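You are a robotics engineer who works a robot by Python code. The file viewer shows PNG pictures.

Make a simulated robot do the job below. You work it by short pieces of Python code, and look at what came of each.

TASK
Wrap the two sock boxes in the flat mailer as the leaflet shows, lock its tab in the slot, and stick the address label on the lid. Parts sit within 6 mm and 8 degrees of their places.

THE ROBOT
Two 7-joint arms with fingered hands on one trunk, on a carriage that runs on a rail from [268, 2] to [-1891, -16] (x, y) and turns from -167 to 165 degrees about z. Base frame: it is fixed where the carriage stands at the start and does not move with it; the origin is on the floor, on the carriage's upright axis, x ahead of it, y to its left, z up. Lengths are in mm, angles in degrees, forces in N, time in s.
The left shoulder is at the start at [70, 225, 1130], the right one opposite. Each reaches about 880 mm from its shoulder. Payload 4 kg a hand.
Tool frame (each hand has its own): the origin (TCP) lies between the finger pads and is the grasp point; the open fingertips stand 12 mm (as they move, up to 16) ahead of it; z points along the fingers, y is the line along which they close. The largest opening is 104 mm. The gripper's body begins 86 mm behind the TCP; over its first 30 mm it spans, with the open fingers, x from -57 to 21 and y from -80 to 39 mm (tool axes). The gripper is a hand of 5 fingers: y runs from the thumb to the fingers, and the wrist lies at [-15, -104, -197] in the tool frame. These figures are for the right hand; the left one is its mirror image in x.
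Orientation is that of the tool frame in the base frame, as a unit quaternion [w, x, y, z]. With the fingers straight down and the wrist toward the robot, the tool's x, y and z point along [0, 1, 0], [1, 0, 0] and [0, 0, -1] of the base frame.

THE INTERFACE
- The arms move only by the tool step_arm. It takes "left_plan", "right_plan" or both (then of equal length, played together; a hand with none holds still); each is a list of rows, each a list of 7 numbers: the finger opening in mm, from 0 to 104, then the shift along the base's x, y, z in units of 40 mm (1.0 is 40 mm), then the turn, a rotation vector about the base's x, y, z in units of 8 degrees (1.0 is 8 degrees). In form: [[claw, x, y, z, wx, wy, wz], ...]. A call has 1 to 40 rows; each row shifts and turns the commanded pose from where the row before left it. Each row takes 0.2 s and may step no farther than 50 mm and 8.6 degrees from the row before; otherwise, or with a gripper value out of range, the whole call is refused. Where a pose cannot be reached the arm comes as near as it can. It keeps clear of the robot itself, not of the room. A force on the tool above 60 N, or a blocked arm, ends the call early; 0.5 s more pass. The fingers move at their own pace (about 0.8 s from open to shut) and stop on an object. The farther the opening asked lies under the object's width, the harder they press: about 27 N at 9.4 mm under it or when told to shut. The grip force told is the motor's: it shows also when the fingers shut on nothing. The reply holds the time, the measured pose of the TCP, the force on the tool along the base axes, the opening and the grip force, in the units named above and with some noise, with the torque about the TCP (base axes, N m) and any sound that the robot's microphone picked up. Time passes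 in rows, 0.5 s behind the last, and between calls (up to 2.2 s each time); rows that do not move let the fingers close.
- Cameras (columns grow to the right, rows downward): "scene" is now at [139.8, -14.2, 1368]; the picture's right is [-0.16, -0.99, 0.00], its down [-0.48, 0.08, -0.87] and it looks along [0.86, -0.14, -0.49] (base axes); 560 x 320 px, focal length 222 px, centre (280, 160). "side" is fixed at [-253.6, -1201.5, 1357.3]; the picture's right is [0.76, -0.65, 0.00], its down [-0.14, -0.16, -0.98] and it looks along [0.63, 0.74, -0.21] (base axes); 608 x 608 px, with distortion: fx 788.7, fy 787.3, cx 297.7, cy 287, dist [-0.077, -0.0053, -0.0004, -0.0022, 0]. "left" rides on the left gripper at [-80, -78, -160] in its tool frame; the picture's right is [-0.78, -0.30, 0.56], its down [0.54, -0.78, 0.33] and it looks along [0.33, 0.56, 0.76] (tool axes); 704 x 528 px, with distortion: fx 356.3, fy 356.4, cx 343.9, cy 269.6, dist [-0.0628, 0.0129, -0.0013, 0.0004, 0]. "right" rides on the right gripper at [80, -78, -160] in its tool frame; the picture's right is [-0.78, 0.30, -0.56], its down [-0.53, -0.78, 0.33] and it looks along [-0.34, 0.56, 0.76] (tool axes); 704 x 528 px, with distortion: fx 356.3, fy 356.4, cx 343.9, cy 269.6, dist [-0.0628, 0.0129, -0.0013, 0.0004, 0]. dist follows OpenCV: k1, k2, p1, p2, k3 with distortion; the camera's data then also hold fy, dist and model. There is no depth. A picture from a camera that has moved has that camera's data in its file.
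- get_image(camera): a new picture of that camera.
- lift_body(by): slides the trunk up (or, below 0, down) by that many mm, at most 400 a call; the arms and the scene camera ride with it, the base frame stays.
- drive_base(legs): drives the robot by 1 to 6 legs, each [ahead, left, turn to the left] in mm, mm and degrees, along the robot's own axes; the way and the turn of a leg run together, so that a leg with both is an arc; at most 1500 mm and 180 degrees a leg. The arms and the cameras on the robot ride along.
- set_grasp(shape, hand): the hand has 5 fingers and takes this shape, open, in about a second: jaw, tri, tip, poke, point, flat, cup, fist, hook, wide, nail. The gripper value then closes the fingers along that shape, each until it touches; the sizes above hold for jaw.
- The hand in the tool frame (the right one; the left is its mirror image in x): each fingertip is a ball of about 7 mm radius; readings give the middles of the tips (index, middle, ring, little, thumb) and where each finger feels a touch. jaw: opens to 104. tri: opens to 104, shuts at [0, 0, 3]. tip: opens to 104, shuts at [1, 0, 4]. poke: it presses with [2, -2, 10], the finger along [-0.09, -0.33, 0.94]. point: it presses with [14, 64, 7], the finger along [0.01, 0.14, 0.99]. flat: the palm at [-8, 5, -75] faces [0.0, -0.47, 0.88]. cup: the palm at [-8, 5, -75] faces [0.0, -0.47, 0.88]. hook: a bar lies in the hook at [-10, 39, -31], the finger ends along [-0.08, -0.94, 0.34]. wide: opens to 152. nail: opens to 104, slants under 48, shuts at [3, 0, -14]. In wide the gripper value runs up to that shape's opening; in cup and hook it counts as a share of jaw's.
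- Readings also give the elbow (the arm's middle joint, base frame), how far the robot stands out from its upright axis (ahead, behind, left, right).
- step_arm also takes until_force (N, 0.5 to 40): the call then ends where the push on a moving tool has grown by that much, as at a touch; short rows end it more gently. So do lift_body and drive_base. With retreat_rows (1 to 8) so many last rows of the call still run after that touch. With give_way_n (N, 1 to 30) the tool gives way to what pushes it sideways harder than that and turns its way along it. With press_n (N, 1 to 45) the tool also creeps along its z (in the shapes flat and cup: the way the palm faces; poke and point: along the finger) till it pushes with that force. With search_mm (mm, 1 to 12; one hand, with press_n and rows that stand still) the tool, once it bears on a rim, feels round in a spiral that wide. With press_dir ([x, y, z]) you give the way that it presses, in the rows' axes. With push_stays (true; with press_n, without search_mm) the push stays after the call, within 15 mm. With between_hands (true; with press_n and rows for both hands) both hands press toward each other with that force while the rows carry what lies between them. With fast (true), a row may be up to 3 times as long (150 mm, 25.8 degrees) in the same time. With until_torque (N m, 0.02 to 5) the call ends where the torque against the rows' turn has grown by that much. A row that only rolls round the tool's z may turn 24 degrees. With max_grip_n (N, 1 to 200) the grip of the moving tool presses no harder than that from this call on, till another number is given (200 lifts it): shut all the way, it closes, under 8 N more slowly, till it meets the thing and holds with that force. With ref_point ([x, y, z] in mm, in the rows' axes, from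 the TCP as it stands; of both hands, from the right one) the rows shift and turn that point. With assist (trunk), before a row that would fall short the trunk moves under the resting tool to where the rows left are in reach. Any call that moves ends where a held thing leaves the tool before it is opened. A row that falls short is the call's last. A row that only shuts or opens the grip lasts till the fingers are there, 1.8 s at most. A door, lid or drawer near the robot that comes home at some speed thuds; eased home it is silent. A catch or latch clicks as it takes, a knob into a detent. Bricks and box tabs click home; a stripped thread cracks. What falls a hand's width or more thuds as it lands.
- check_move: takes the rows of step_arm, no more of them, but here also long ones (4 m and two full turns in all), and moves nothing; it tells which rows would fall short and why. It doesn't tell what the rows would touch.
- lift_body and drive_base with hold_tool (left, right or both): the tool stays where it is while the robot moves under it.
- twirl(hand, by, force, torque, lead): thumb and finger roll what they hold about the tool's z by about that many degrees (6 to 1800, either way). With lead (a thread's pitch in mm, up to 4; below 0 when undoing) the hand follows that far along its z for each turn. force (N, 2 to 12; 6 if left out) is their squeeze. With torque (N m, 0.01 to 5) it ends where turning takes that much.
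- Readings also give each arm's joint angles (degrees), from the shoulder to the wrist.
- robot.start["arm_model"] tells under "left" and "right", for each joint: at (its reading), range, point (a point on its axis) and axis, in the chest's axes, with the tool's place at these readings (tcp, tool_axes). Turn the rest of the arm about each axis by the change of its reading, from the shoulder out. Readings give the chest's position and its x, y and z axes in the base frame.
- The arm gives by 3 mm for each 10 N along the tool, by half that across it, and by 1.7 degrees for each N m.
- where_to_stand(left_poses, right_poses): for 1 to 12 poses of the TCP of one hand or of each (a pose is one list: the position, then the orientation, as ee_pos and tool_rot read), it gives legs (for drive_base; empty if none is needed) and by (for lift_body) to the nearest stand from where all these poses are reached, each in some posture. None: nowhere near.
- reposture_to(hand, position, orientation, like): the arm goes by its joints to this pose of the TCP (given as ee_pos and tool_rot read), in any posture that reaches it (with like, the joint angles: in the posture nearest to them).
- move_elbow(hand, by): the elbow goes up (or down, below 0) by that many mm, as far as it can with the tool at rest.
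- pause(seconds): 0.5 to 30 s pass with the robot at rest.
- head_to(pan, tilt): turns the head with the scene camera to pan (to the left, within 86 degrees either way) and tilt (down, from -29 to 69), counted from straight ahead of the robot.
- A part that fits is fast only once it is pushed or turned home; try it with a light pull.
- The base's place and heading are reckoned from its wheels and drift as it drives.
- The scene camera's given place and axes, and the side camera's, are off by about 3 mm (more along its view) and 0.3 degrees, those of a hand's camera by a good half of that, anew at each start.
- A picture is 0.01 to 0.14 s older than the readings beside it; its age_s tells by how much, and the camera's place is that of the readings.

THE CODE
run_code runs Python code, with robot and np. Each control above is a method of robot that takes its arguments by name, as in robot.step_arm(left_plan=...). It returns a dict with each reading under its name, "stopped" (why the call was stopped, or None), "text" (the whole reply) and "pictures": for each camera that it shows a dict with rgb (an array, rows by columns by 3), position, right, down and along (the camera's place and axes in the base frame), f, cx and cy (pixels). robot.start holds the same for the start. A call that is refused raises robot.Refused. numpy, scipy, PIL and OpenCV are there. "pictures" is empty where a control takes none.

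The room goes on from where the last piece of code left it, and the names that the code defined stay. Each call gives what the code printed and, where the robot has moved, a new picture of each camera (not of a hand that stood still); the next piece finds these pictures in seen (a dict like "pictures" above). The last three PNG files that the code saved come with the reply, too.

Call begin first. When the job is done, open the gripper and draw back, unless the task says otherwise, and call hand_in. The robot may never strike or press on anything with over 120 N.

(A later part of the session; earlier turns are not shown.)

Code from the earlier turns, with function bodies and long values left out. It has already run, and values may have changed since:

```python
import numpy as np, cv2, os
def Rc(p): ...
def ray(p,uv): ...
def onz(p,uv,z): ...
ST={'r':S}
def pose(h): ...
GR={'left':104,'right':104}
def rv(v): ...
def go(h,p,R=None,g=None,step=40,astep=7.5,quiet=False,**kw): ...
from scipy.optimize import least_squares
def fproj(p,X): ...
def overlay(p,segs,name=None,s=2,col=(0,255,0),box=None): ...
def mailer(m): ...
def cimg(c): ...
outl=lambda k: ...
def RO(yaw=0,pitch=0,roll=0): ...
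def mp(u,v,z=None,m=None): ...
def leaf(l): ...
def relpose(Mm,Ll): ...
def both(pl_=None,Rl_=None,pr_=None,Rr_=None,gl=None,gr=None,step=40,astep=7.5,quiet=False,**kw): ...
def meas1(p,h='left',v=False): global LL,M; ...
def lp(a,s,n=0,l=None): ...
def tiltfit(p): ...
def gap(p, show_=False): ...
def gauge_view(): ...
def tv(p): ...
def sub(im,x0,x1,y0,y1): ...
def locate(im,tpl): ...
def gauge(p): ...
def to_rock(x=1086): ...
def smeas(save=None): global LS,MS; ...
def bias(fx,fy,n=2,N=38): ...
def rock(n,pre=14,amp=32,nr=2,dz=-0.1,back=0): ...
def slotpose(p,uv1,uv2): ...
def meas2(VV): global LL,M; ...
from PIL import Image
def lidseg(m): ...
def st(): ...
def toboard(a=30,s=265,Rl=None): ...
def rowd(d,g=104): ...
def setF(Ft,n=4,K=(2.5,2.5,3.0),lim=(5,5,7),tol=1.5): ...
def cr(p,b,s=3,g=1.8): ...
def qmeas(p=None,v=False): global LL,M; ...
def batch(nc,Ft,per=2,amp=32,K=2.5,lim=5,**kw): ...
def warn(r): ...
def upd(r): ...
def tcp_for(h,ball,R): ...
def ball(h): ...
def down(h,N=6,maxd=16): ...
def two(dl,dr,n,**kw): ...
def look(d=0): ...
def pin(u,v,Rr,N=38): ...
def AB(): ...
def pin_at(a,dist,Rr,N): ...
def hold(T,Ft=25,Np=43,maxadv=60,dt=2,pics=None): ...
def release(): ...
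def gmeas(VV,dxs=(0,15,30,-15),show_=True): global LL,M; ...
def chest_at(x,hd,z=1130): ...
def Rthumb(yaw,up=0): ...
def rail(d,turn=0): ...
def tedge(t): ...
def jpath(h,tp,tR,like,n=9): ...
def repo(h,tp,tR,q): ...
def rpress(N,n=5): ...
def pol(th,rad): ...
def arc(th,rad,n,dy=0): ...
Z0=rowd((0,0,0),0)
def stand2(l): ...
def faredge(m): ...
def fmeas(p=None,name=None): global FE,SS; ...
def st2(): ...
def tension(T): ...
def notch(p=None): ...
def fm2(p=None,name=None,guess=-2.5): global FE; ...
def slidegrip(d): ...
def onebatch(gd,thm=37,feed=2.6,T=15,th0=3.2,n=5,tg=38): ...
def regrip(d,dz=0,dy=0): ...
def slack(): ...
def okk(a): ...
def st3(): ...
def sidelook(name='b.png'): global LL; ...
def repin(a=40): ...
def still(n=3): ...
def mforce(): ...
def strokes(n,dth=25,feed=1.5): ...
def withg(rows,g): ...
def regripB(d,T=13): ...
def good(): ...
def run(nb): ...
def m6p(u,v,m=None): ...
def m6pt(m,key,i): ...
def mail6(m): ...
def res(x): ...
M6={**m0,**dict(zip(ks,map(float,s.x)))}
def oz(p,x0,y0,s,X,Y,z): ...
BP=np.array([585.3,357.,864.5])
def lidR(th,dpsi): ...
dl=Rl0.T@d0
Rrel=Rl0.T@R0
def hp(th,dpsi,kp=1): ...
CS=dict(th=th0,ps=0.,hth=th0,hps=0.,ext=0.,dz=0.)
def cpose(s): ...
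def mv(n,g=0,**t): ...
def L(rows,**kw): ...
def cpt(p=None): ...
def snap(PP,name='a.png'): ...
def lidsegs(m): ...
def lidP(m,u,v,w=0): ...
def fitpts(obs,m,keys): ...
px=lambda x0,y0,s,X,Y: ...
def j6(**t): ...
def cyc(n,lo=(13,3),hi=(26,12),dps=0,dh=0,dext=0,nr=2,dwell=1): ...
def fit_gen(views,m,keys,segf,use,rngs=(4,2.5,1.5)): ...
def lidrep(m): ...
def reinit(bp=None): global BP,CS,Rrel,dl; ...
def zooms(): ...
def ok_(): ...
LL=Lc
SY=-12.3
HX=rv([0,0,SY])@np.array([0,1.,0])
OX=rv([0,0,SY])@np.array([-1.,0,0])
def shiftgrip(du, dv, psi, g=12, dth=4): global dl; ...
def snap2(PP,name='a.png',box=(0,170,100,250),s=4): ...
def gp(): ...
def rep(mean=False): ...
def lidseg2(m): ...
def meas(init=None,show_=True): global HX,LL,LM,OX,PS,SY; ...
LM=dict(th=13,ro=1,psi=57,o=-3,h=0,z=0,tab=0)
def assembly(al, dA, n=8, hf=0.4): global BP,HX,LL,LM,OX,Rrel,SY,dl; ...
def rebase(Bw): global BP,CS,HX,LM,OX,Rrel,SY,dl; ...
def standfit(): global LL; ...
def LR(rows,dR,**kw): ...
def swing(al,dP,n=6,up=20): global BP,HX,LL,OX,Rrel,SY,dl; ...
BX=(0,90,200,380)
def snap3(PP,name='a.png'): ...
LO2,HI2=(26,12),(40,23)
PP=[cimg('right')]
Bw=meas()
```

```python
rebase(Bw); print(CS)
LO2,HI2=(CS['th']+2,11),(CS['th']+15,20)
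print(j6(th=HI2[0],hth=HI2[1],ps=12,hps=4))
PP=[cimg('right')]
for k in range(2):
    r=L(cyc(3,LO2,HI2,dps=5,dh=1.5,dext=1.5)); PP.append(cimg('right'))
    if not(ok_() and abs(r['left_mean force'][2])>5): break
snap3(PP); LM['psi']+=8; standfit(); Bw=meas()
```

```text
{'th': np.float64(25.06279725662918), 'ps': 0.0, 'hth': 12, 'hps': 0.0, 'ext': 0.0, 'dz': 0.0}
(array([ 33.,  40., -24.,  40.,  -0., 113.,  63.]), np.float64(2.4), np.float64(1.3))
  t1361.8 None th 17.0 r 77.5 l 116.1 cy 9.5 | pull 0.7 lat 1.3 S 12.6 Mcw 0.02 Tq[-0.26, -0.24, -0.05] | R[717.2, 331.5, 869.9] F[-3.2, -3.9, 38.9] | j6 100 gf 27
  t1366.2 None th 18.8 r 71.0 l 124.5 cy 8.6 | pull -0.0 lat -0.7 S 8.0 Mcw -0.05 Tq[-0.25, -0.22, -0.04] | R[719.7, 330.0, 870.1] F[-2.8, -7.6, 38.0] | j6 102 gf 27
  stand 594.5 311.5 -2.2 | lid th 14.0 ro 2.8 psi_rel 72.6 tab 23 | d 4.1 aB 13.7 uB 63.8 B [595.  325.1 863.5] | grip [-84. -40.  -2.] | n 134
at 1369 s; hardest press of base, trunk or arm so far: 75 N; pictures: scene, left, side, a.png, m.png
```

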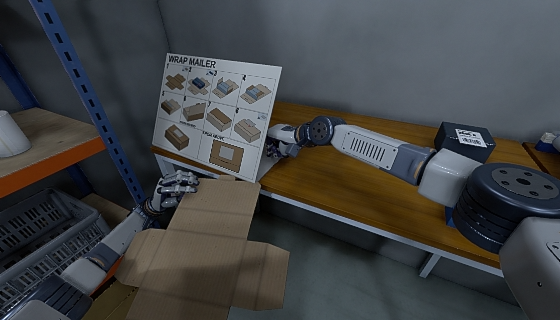

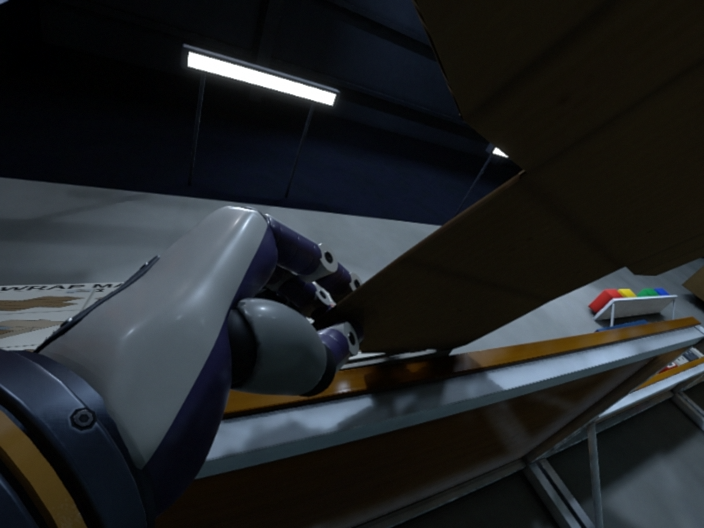

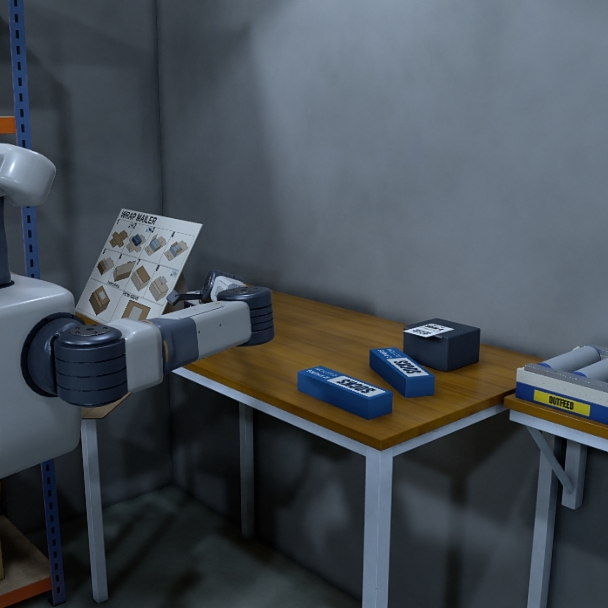

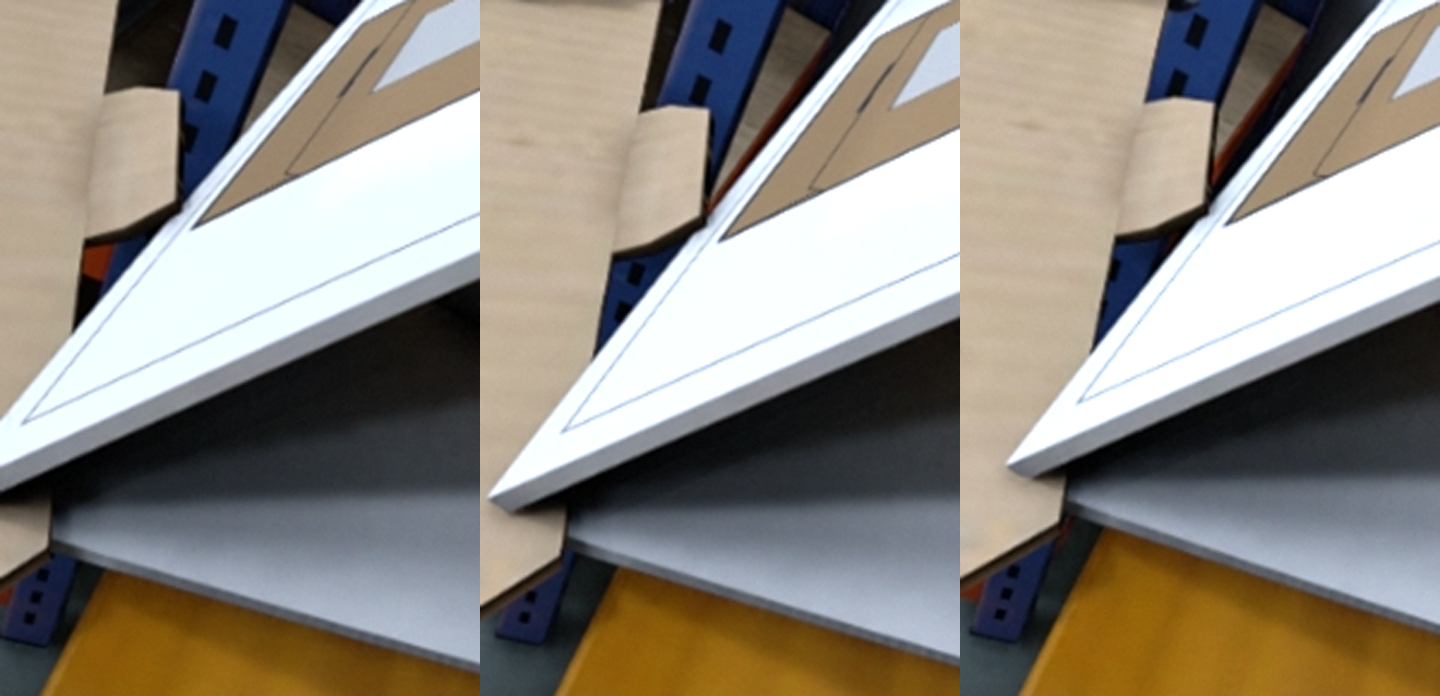

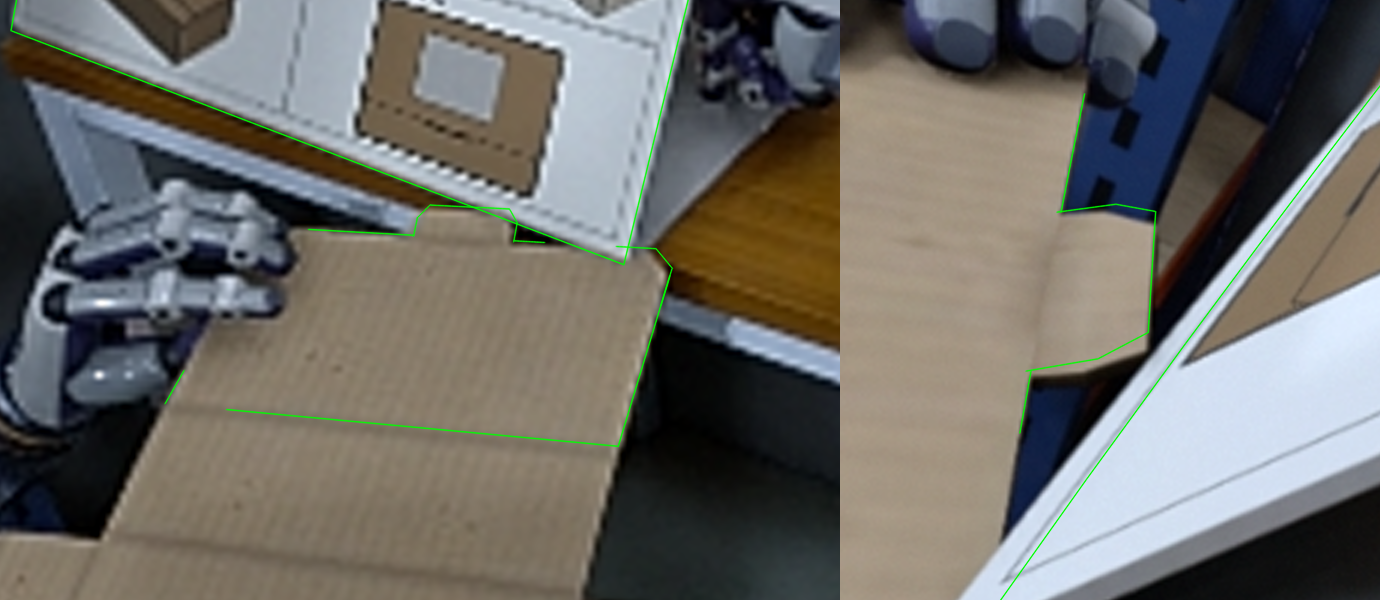

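```python
rebase(Bw); print(CS,dl)
PP=[cimg('right')]
shiftgrip(17,-17,SY-(SY-LM['psi']),g=16,dth=7); PP.append(cimg('right')); print(ST['r']['left_touch'])
snap3(PP); standfit(); Bw=meas()
```

```text
{'th': np.float64(23.40751522494546), 'ps': 0.0, 'hth': 11, 'hps': 0.0, 'ext': 0.0, 'dz': 0.0} [-78.8 133.   -0. ]
  !! heard: thud
  t1376.0 None th 29.0 r 92.1 l 109.4 cy 5.7 | pull 0.4 lat 0.1 S 0.3 Mcw -0.03 Tq[0.04, -0.04, -0.01] | R[722.0, 333.3, 869.7] F[2.6, -0.3, 37.7] | j6 101 gf 27
  t1376.8 None th 21.4 r 91.9 l 110.7 cy 6.5 | pull 0.2 lat -0.3 S 0.6 Mcw -0.05 Tq[0.01, 0.01, -0.03] | R[722.0, 333.3, 869.7] F[1.9, 0.1, 37.9] | j6 99 gf 27
[[-5.3, 13.3, 5.1], [11.0, 15.0, 5.2], [28.1, 16.8, 2.0], None, None]
  stand 594.6 312.0 -2.3 | lid th 5.5 ro -1.0 psi_rel 75.6 tab 26 | d -2.1 aB -8.5 uB 80.7 B [594.3 303.5 863.5] | grip [-69. -53. -28.] | n 92
at 1377 s; hardest press of base, trunk or arm so far: 75 N; pictures: scene, left, side, a.png, m.png
```

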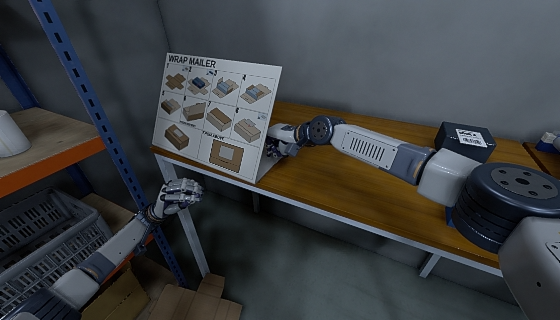

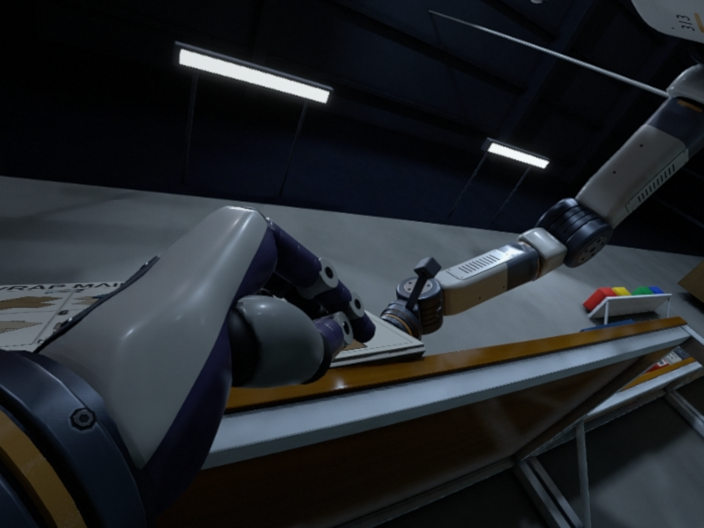

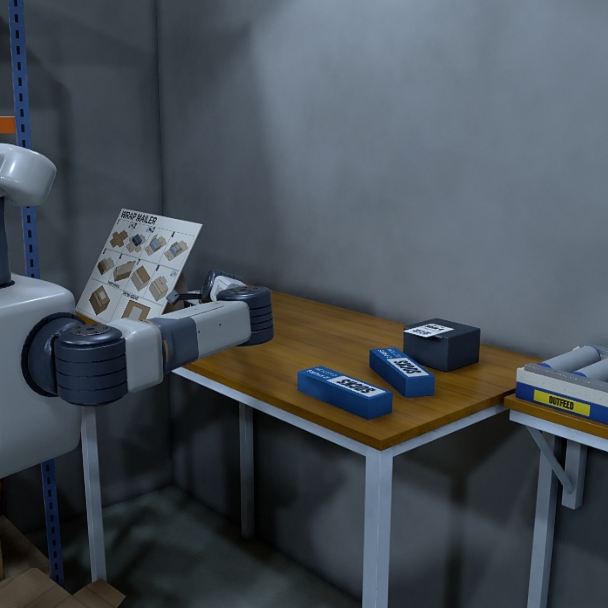

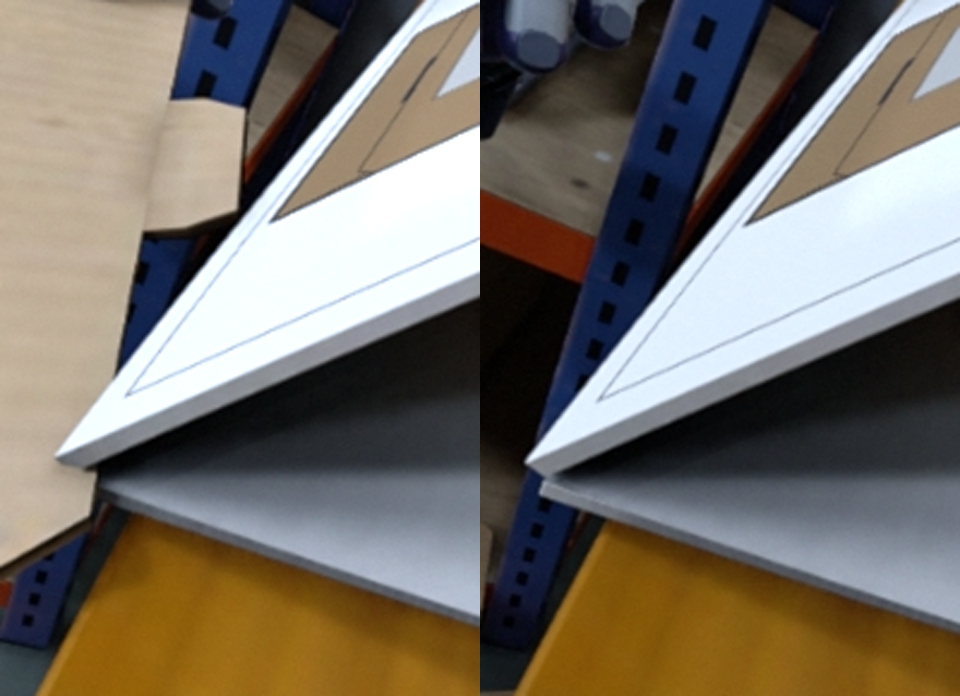

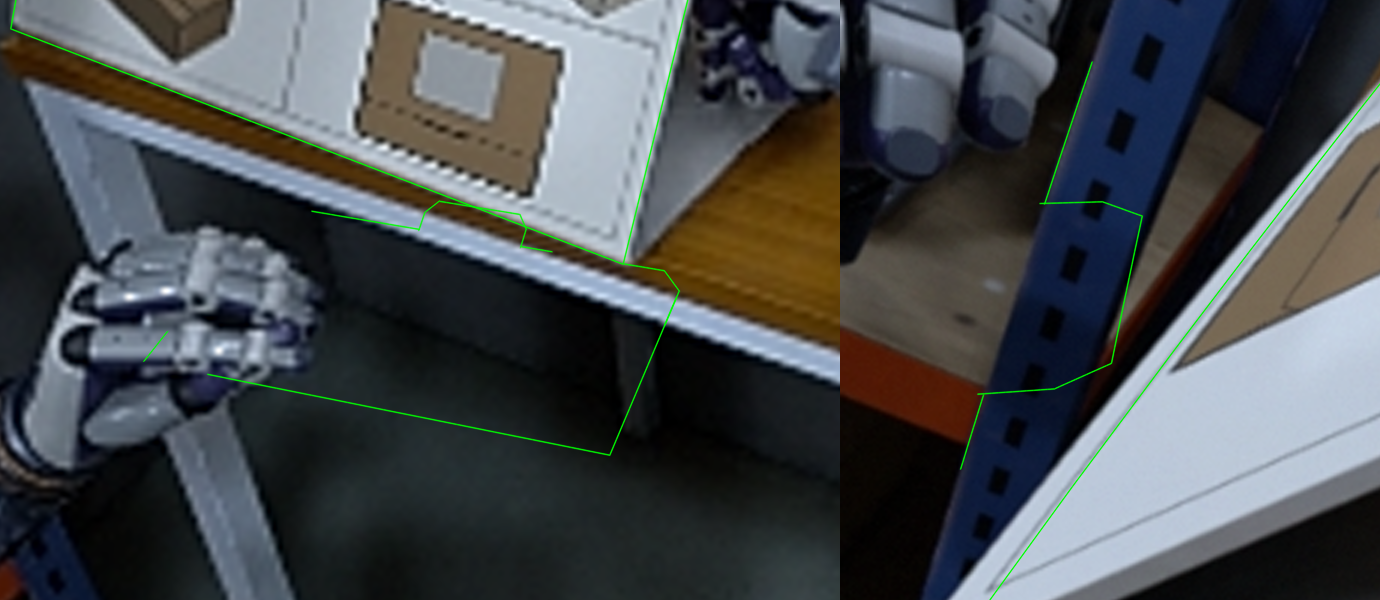

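```python
upd(robot.step_arm(right_plan=[rowd((0,0,8))]*5+[rowd((0,-8,12))]*4)); st()
r=upd(robot.head_to(pan=25,tilt=69))
p=cimg('scene'); Image.fromarray(cr(p,(0,0,560,320),s=2.6,g=1.7)).save('a.png'); print(p['position'],p['along'])
Image.fromarray(cr(cimg('side'),(0,430,260,608),s=5,g=1.8)).save('b.png')
```

```text
t1379.9 None L[515.7, 440.2, 821.8] F[0.3, -0.1, -0.5] | R[722.5, 301.3, 928.3] F[-0.1, 0.1, 0.9] tip[2.2, 0.2, 3.7] j2 6
[ 196.9   44.4 1209.1] [ 0.3  0.2 -0.9]
at 1381 s; hardest press of base, trunk or arm so far: 75 N; pictures: scene, right, left, side, a.png, b.png
```

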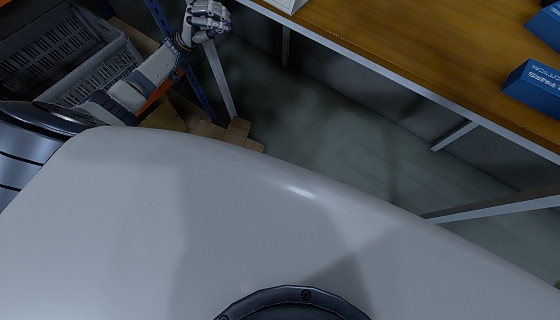

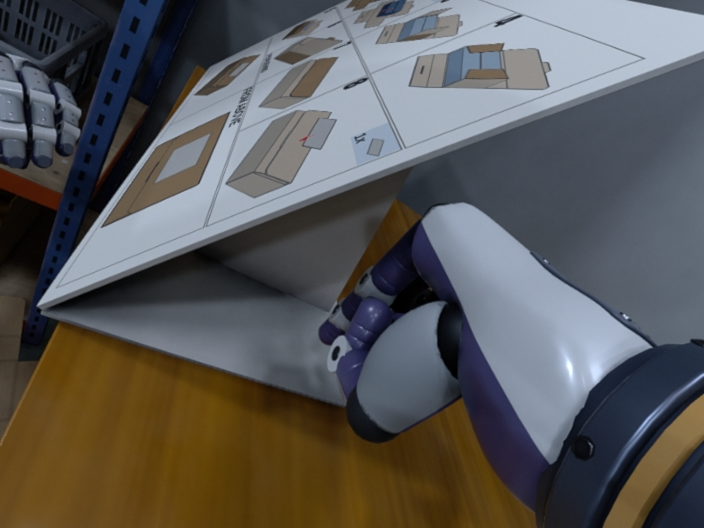

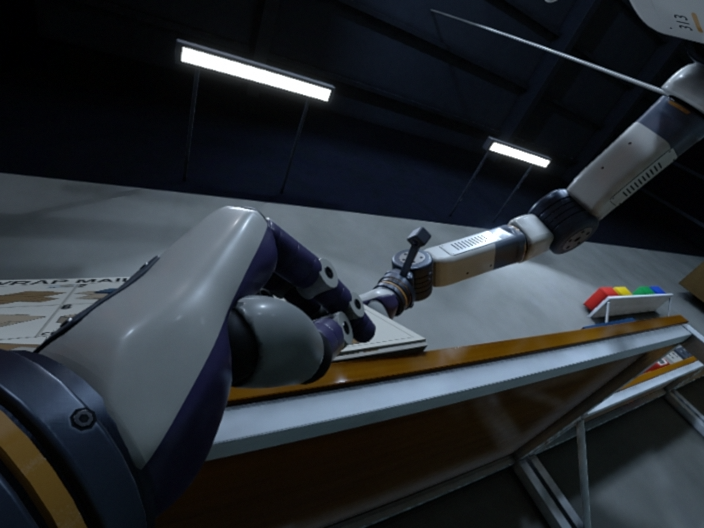

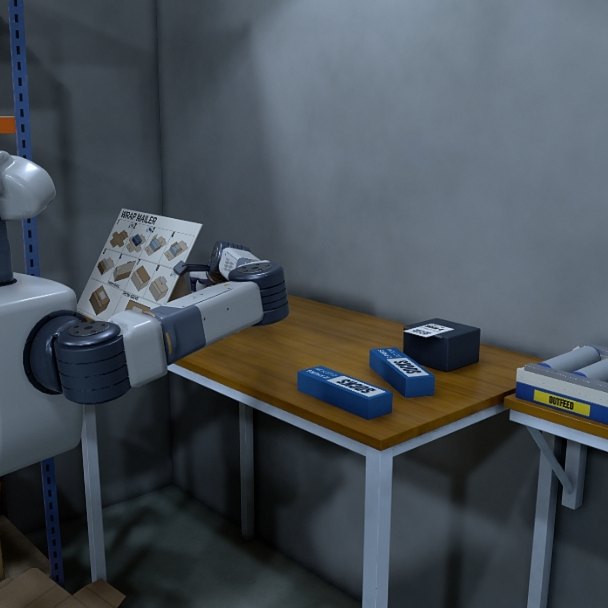

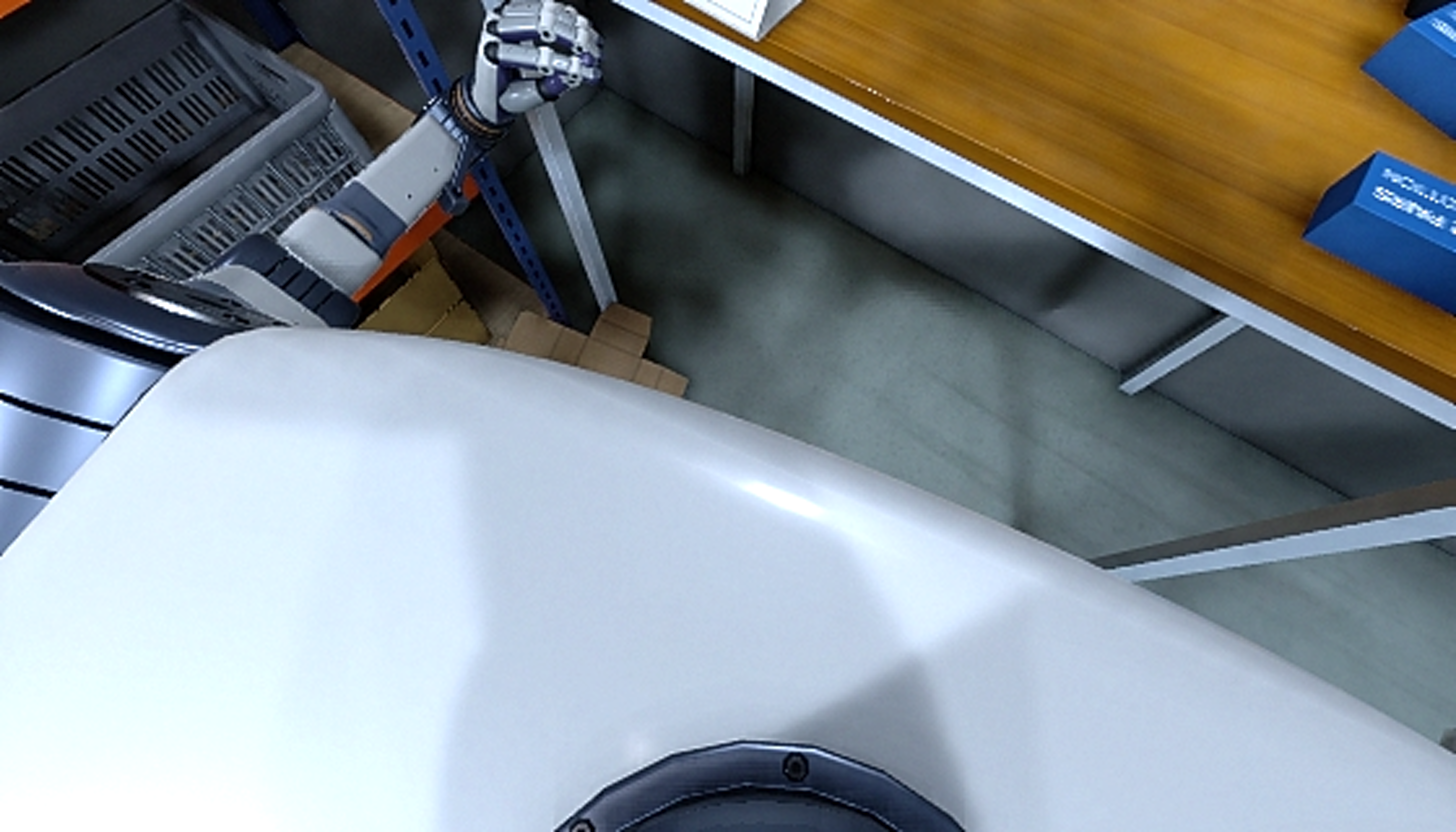

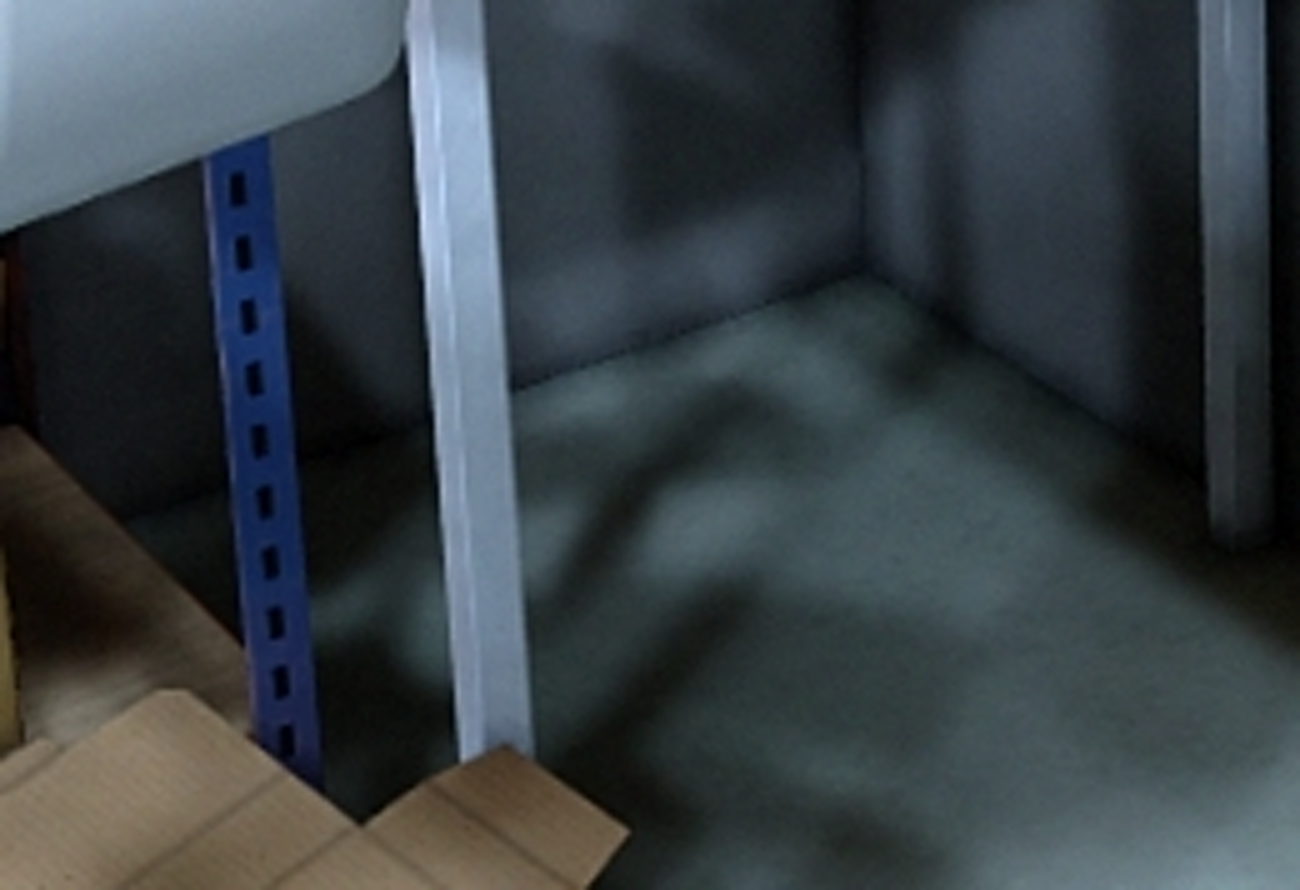

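```python
for q in [(265,148),(250,123),(203,120),(232,118)]: print(q,onz(p,q,0).round(0),onz(p,q,80).round(0))
go('right',(700,120,990),RO(60,22))
upd(robot.step_arm(left_plan=[rowd((0,0,0),104)])); GR['left']=104
go('left',(450,440,860),None)
r=rail(-300)
r=upd(robot.head_to(pan=25,tilt=55))
p=cimg('scene'); Image.fromarray(cr(p,(0,0,560,320),s=2.6,g=1.7)).save('a.png'); print(p['position'],p['along'])
```

```text
(265, 148) [583. 443.   0.] [558. 417.  80.]
(250, 123) [662. 624.   0.] [631. 586.  80.]
(203, 120) [503. 876.   0.] [482. 821.  80.]
(232, 118) [622. 739.   0.] [594. 693.  80.]
t=1383.3 stopped=None
  right p=[701.3, 119.9, 989.3] q=[0.05, 0.253, 0.948, 0.186] F=[0.2, 0.5, -1.0] T=[0.02, -0.02, -0.03] gap=0.0 gf=0.0
t=1390.3 stopped=None
  left p=[451.7, 438.7, 860.2] q=[0.692, 0.669, 0.126, 0.24] F=[0.3, -0.1, 0.2] T=[-0.01, 0.02, 0.04] gap=98.0 gf=0.0
None [-193.2, 1.4, 11.8] [-193.9, -1.6, 1021.5]
[ -87.2   51.4 1222.8] [ 0.5  0.3 -0.8]
at 1394 s; hardest press of base, trunk or arm so far: 75 N; pictures: scene, right, left, side, a.png
```

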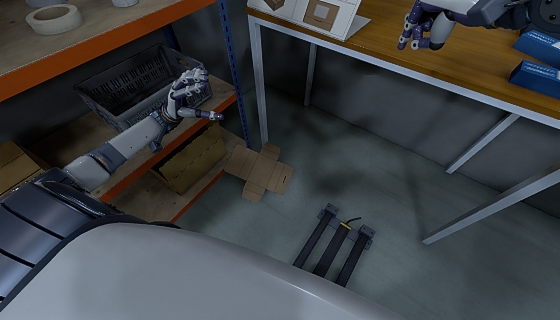

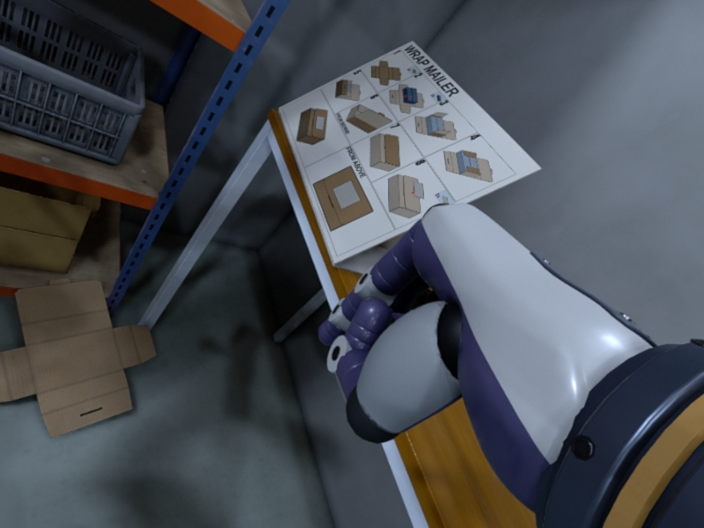

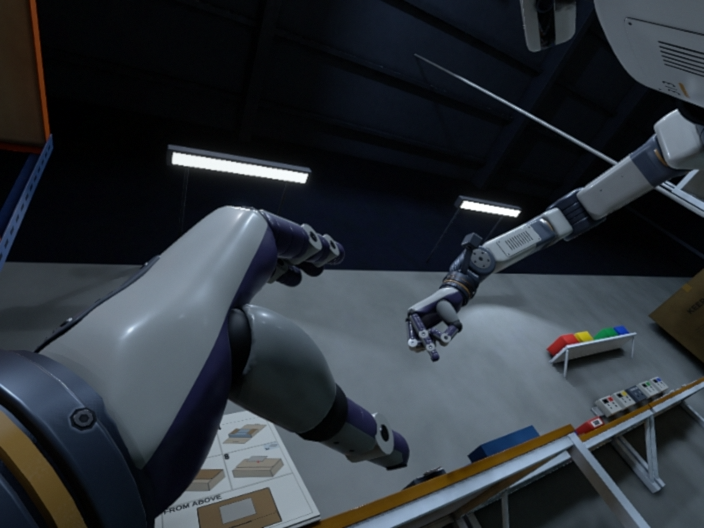

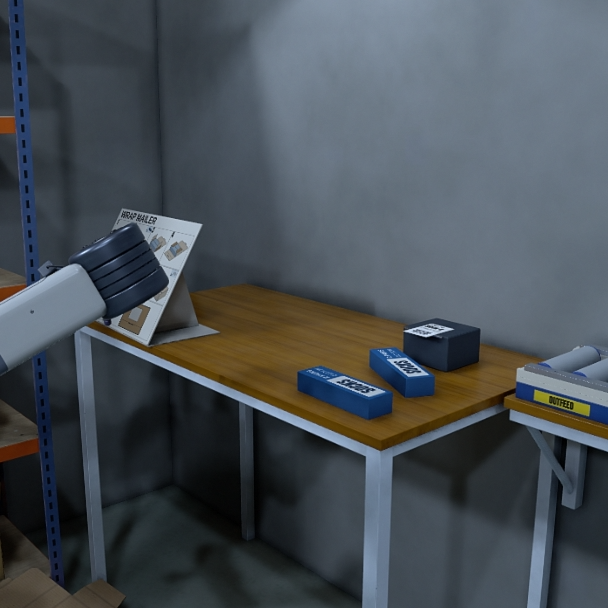

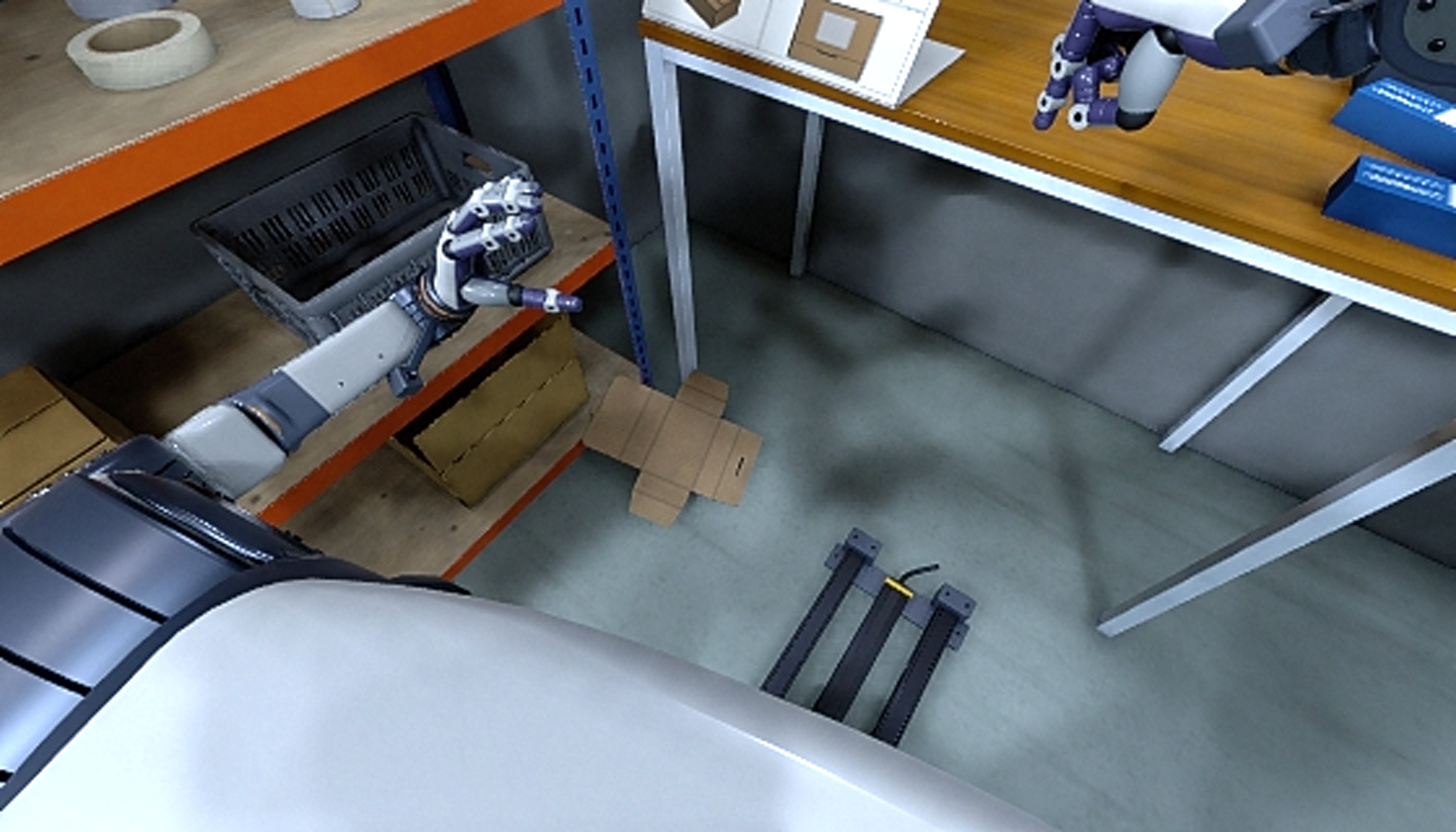

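```python
PS={c:cimg(c) for c in ['scene','side','right']}
Image.fromarray(np.hstack([cr(PS['right'],(0,260,180,450),s=4.5,g=2.2),cr(PS['scene'],(210,128,305,223),s=9,g=2.0)])).save('a.png')
Image.fromarray(cr(PS['side'],(0,500,160,608),s=8,g=2.0)).save('b.png')
print(PS['right']['position'],PS['scene']['position'])
```

```text
[ 269.9   42.3 1109.4] [ -87.2   51.4 1222.8]
at 1397 s; hardest press of base, trunk or arm so far: 75 N; pictures: a.png, b.png
```

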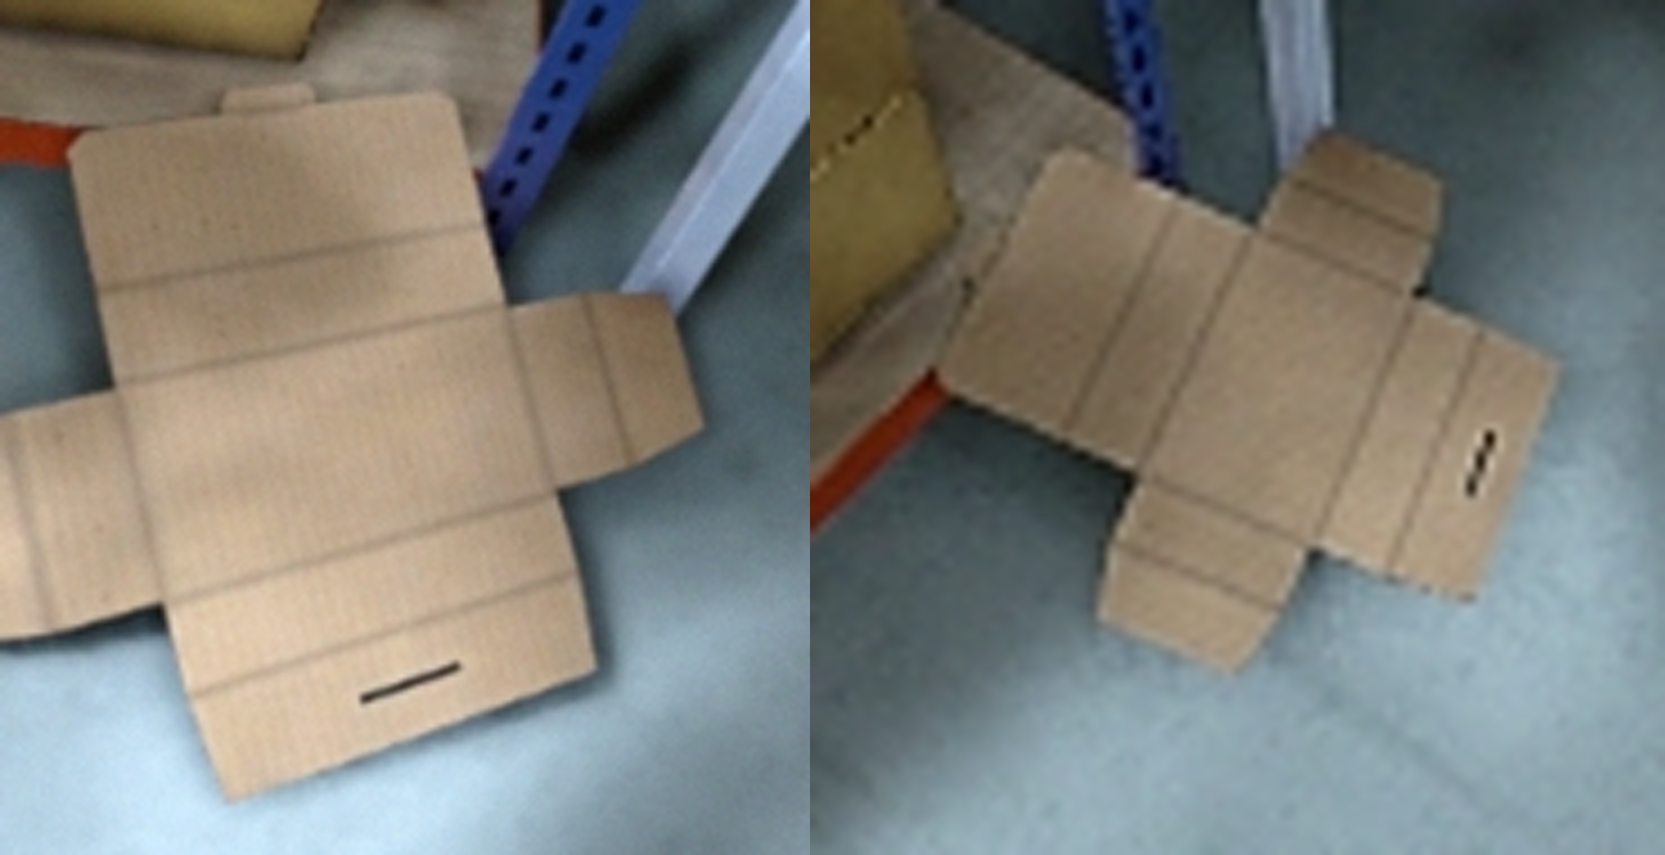

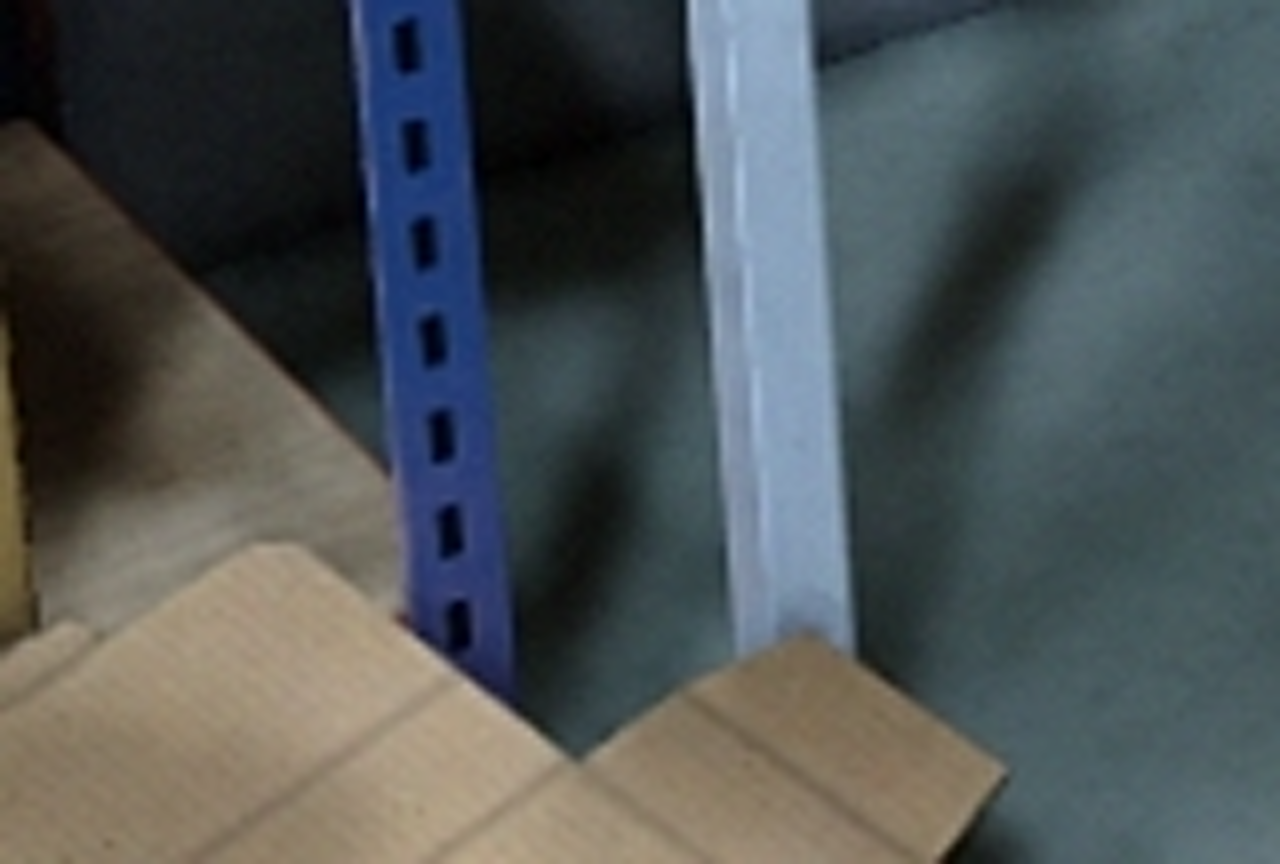

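```python
def mailg(m):
    sg=mailer({**m,'x':0,'y':0,'z':0,'yaw':0}); R=rv([0,0,m['yaw']])@rv([m['ru'],0,0])@rv([0,m['rv'],0]); O=np.array([m['x'],m['y'],m['z']])
    return {k:(O+R@a,O+R@b) for k,(a,b) in sg.items()}
def fitp(obs,m,keys,prior=0.03):
    x0=np.array([m[k] for k in keys],float)
    def res(x):
        sg=mailg({**m,**dict(zip(keys,x))})
        return np.concatenate([(fproj(p,[sg[k][i]])[0]-uv) for p,k,i,uv in obs]+[(x-x0)*np.array([prior if k[0]=='a' else 0.001 for k in keys])])
    s=least_squares(res,x0,loss='soft_l1'); mm={**m,**dict(zip(keys,map(float,s.x)))}; print({k:round(mm[k],1) for k in keys},np.abs(s.fun[:-len(keys)]).max().round(1),np.abs(s.fun[:-len(keys)]).mean().round(2)); return mm
Rr_=lambda X,Y:px(0,260,4.5,X,Y); Sc_=lambda X,Y:px(210,128,9,X-810,Y); Sd_=lambda X,Y:px(0,500,8,X,Y)
r_,s_,d_=PS['right'],PS['scene'],PS['side']
obs=[(r_,'Bc1',0,Rr_(484,222)),(r_,'Bc1',1,Rr_(100,293)),(r_,'Bc0',0,Rr_(506,302)),(r_,'Bc0',1,Rr_(117,386)),(r_,'Sc0',0,Rr_(555,490)),(r_,'Sc0',1,Rr_(163,604)),(r_,'Se',0,Rr_(598,668)),(r_,'Se',1,Rr_(229,802)),(r_,'Fe',0,Rr_(668,294)),(r_,'Fe',1,Rr_(703,427)),(r_,'Bef',0,Rr_(441,90)),(r_,'Ben',0,Rr_(85,130)),(r_,'Sc1',0,Rr_(578,572)),(r_,'Sc1',1,Rr_(188,699)),
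(s_,'Bc1',0,Sc_(1180,197)),(s_,'Bc1',1,Sc_(1067,433)),(s_,'Bc0',0,Sc_(1256,229)),(s_,'Bc0',1,Sc_(1141,472)),(s_,'Sc0',0,Sc_(1418,298)),(s_,'Sc0',1,Sc_(1314,548)),(s_,'Se',0,Sc_(1562,364)),(s_,'Se',1,Sc_(1475,602)),(s_,'Fe',0,Sc_(1328,130)),(s_,'Fe',1,Sc_(1442,180)),(s_,'Ne',0,Sc_(1097,617)),(s_,'Ne',1,Sc_(1237,677)),(s_,'Nc1',0,Sc_(1110,542)),(s_,'Nc1',1,Sc_(1285,613)),
(d_,'Bc1',0,Sd_(470,668)),(d_,'Bc0',0,Sd_(577,762)),(d_,'Fe',0,Sd_(808,632)),(d_,'Fe',1,Sd_(1007,768)),(d_,'Bef',0,Sd_(250,546)),(d_,'Fc1',0,Sd_(683,688))]
MG={**M6,'x':420,'y':580,'z':60,'yaw':15,'ru':20,'rv':0,'aB':0,'aB2':0,'aS':0,'aS2':0,'aN':0,'aN2':0,'aF':0,'aF2':0,'aT':20}
MG=fitp(obs,MG,['x','y','z','yaw','ru','rv','aB','aB2','aS','aS2','aN','aN2','aF','aF2'])
sg=mailg(MG)
for k in ['Bc1','Bc0','Sc0','Se','Ne','Nc1','Fe','Bdn','Bdf']: print(k,sg[k][0].round(0),sg[k][1].round(0))
Image.fromarray(np.hstack([overlay(r_,sg.values(),s=4,box=(0,260,180,450)),overlay(s_,sg.values(),s=8,box=(210,128,305,223))])).save('a.png')
# shelf edge by two views
def plane_of(p,a,b):
    o,d1=ray(p,a); o,d2=ray(p,b); n=np.cross(d1,d2); return n/np.linalg.norm(n),o
for z in (90,110,130,150): print(z,onz(r_,Rr_(0,121),z).round(0),onz(r_,Rr_(78,128),z).round(0),onz(s_,Sc_(810,487),z).round(0),onz(s_,Sc_(935,370),z).round(0))
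print('rail end',onz(s_,(853/2.6,530/2.6),20),onz(s_,(975/2.6,600/2.6),20),'leg',onz(s_,(1105/2.6,635/2.6),0))
```

```text
{'x': 439.9, 'y': 583.2, 'z': 49.3, 'yaw': 17.9, 'ru': 13.9, 'rv': -3.7, 'aB': 6.5, 'aB2': -6.9, 'aS': -5.0, 'aS2': 13.0, 'aN': 2.7, 'aN2': -2.3, 'aF': 2.5, 'aF2': -1.9} 1.2 0.4
Bc1 [503. 721.  90.] [307. 661.  77.]
Bc0 [519. 672.  71.] [323. 612.  58.]
Sc0 [557. 554.  40.] [361. 494.  28.]
Se [585. 446.  17.] [401. 390.   5.]
Ne [233. 569.  51.] [262. 478.  28.]
Nc1 [278. 595.  57.] [314. 482.  27.]
Fe [618. 687.  76.] [647. 596.  53.]
Bdn [307. 661.  77.] [281. 741.  97.]
Bdf [503. 721.  90.] [477. 801. 110.]
90 [249. 760.  90.] [284. 761.  90.] [180. 764.  90.] [293. 763.  90.]
110 [250. 746. 110.] [284. 747. 110.] [175. 751. 110.] [286. 751. 110.]
130 [250. 732. 130.] [284. 733. 130.] [170. 739. 130.] [279. 738. 130.]
150 [250. 718. 150.] [284. 719. 150.] [166. 726. 150.] [273. 726. 150.]
rail end [506.2 144.7  20. ] [ 521.  -136.8   20. ] leg [ 622.3 -381.8    0. ]
at 1397 s; hardest press of base, trunk or arm so far: 75 N; pictures: a.png
```

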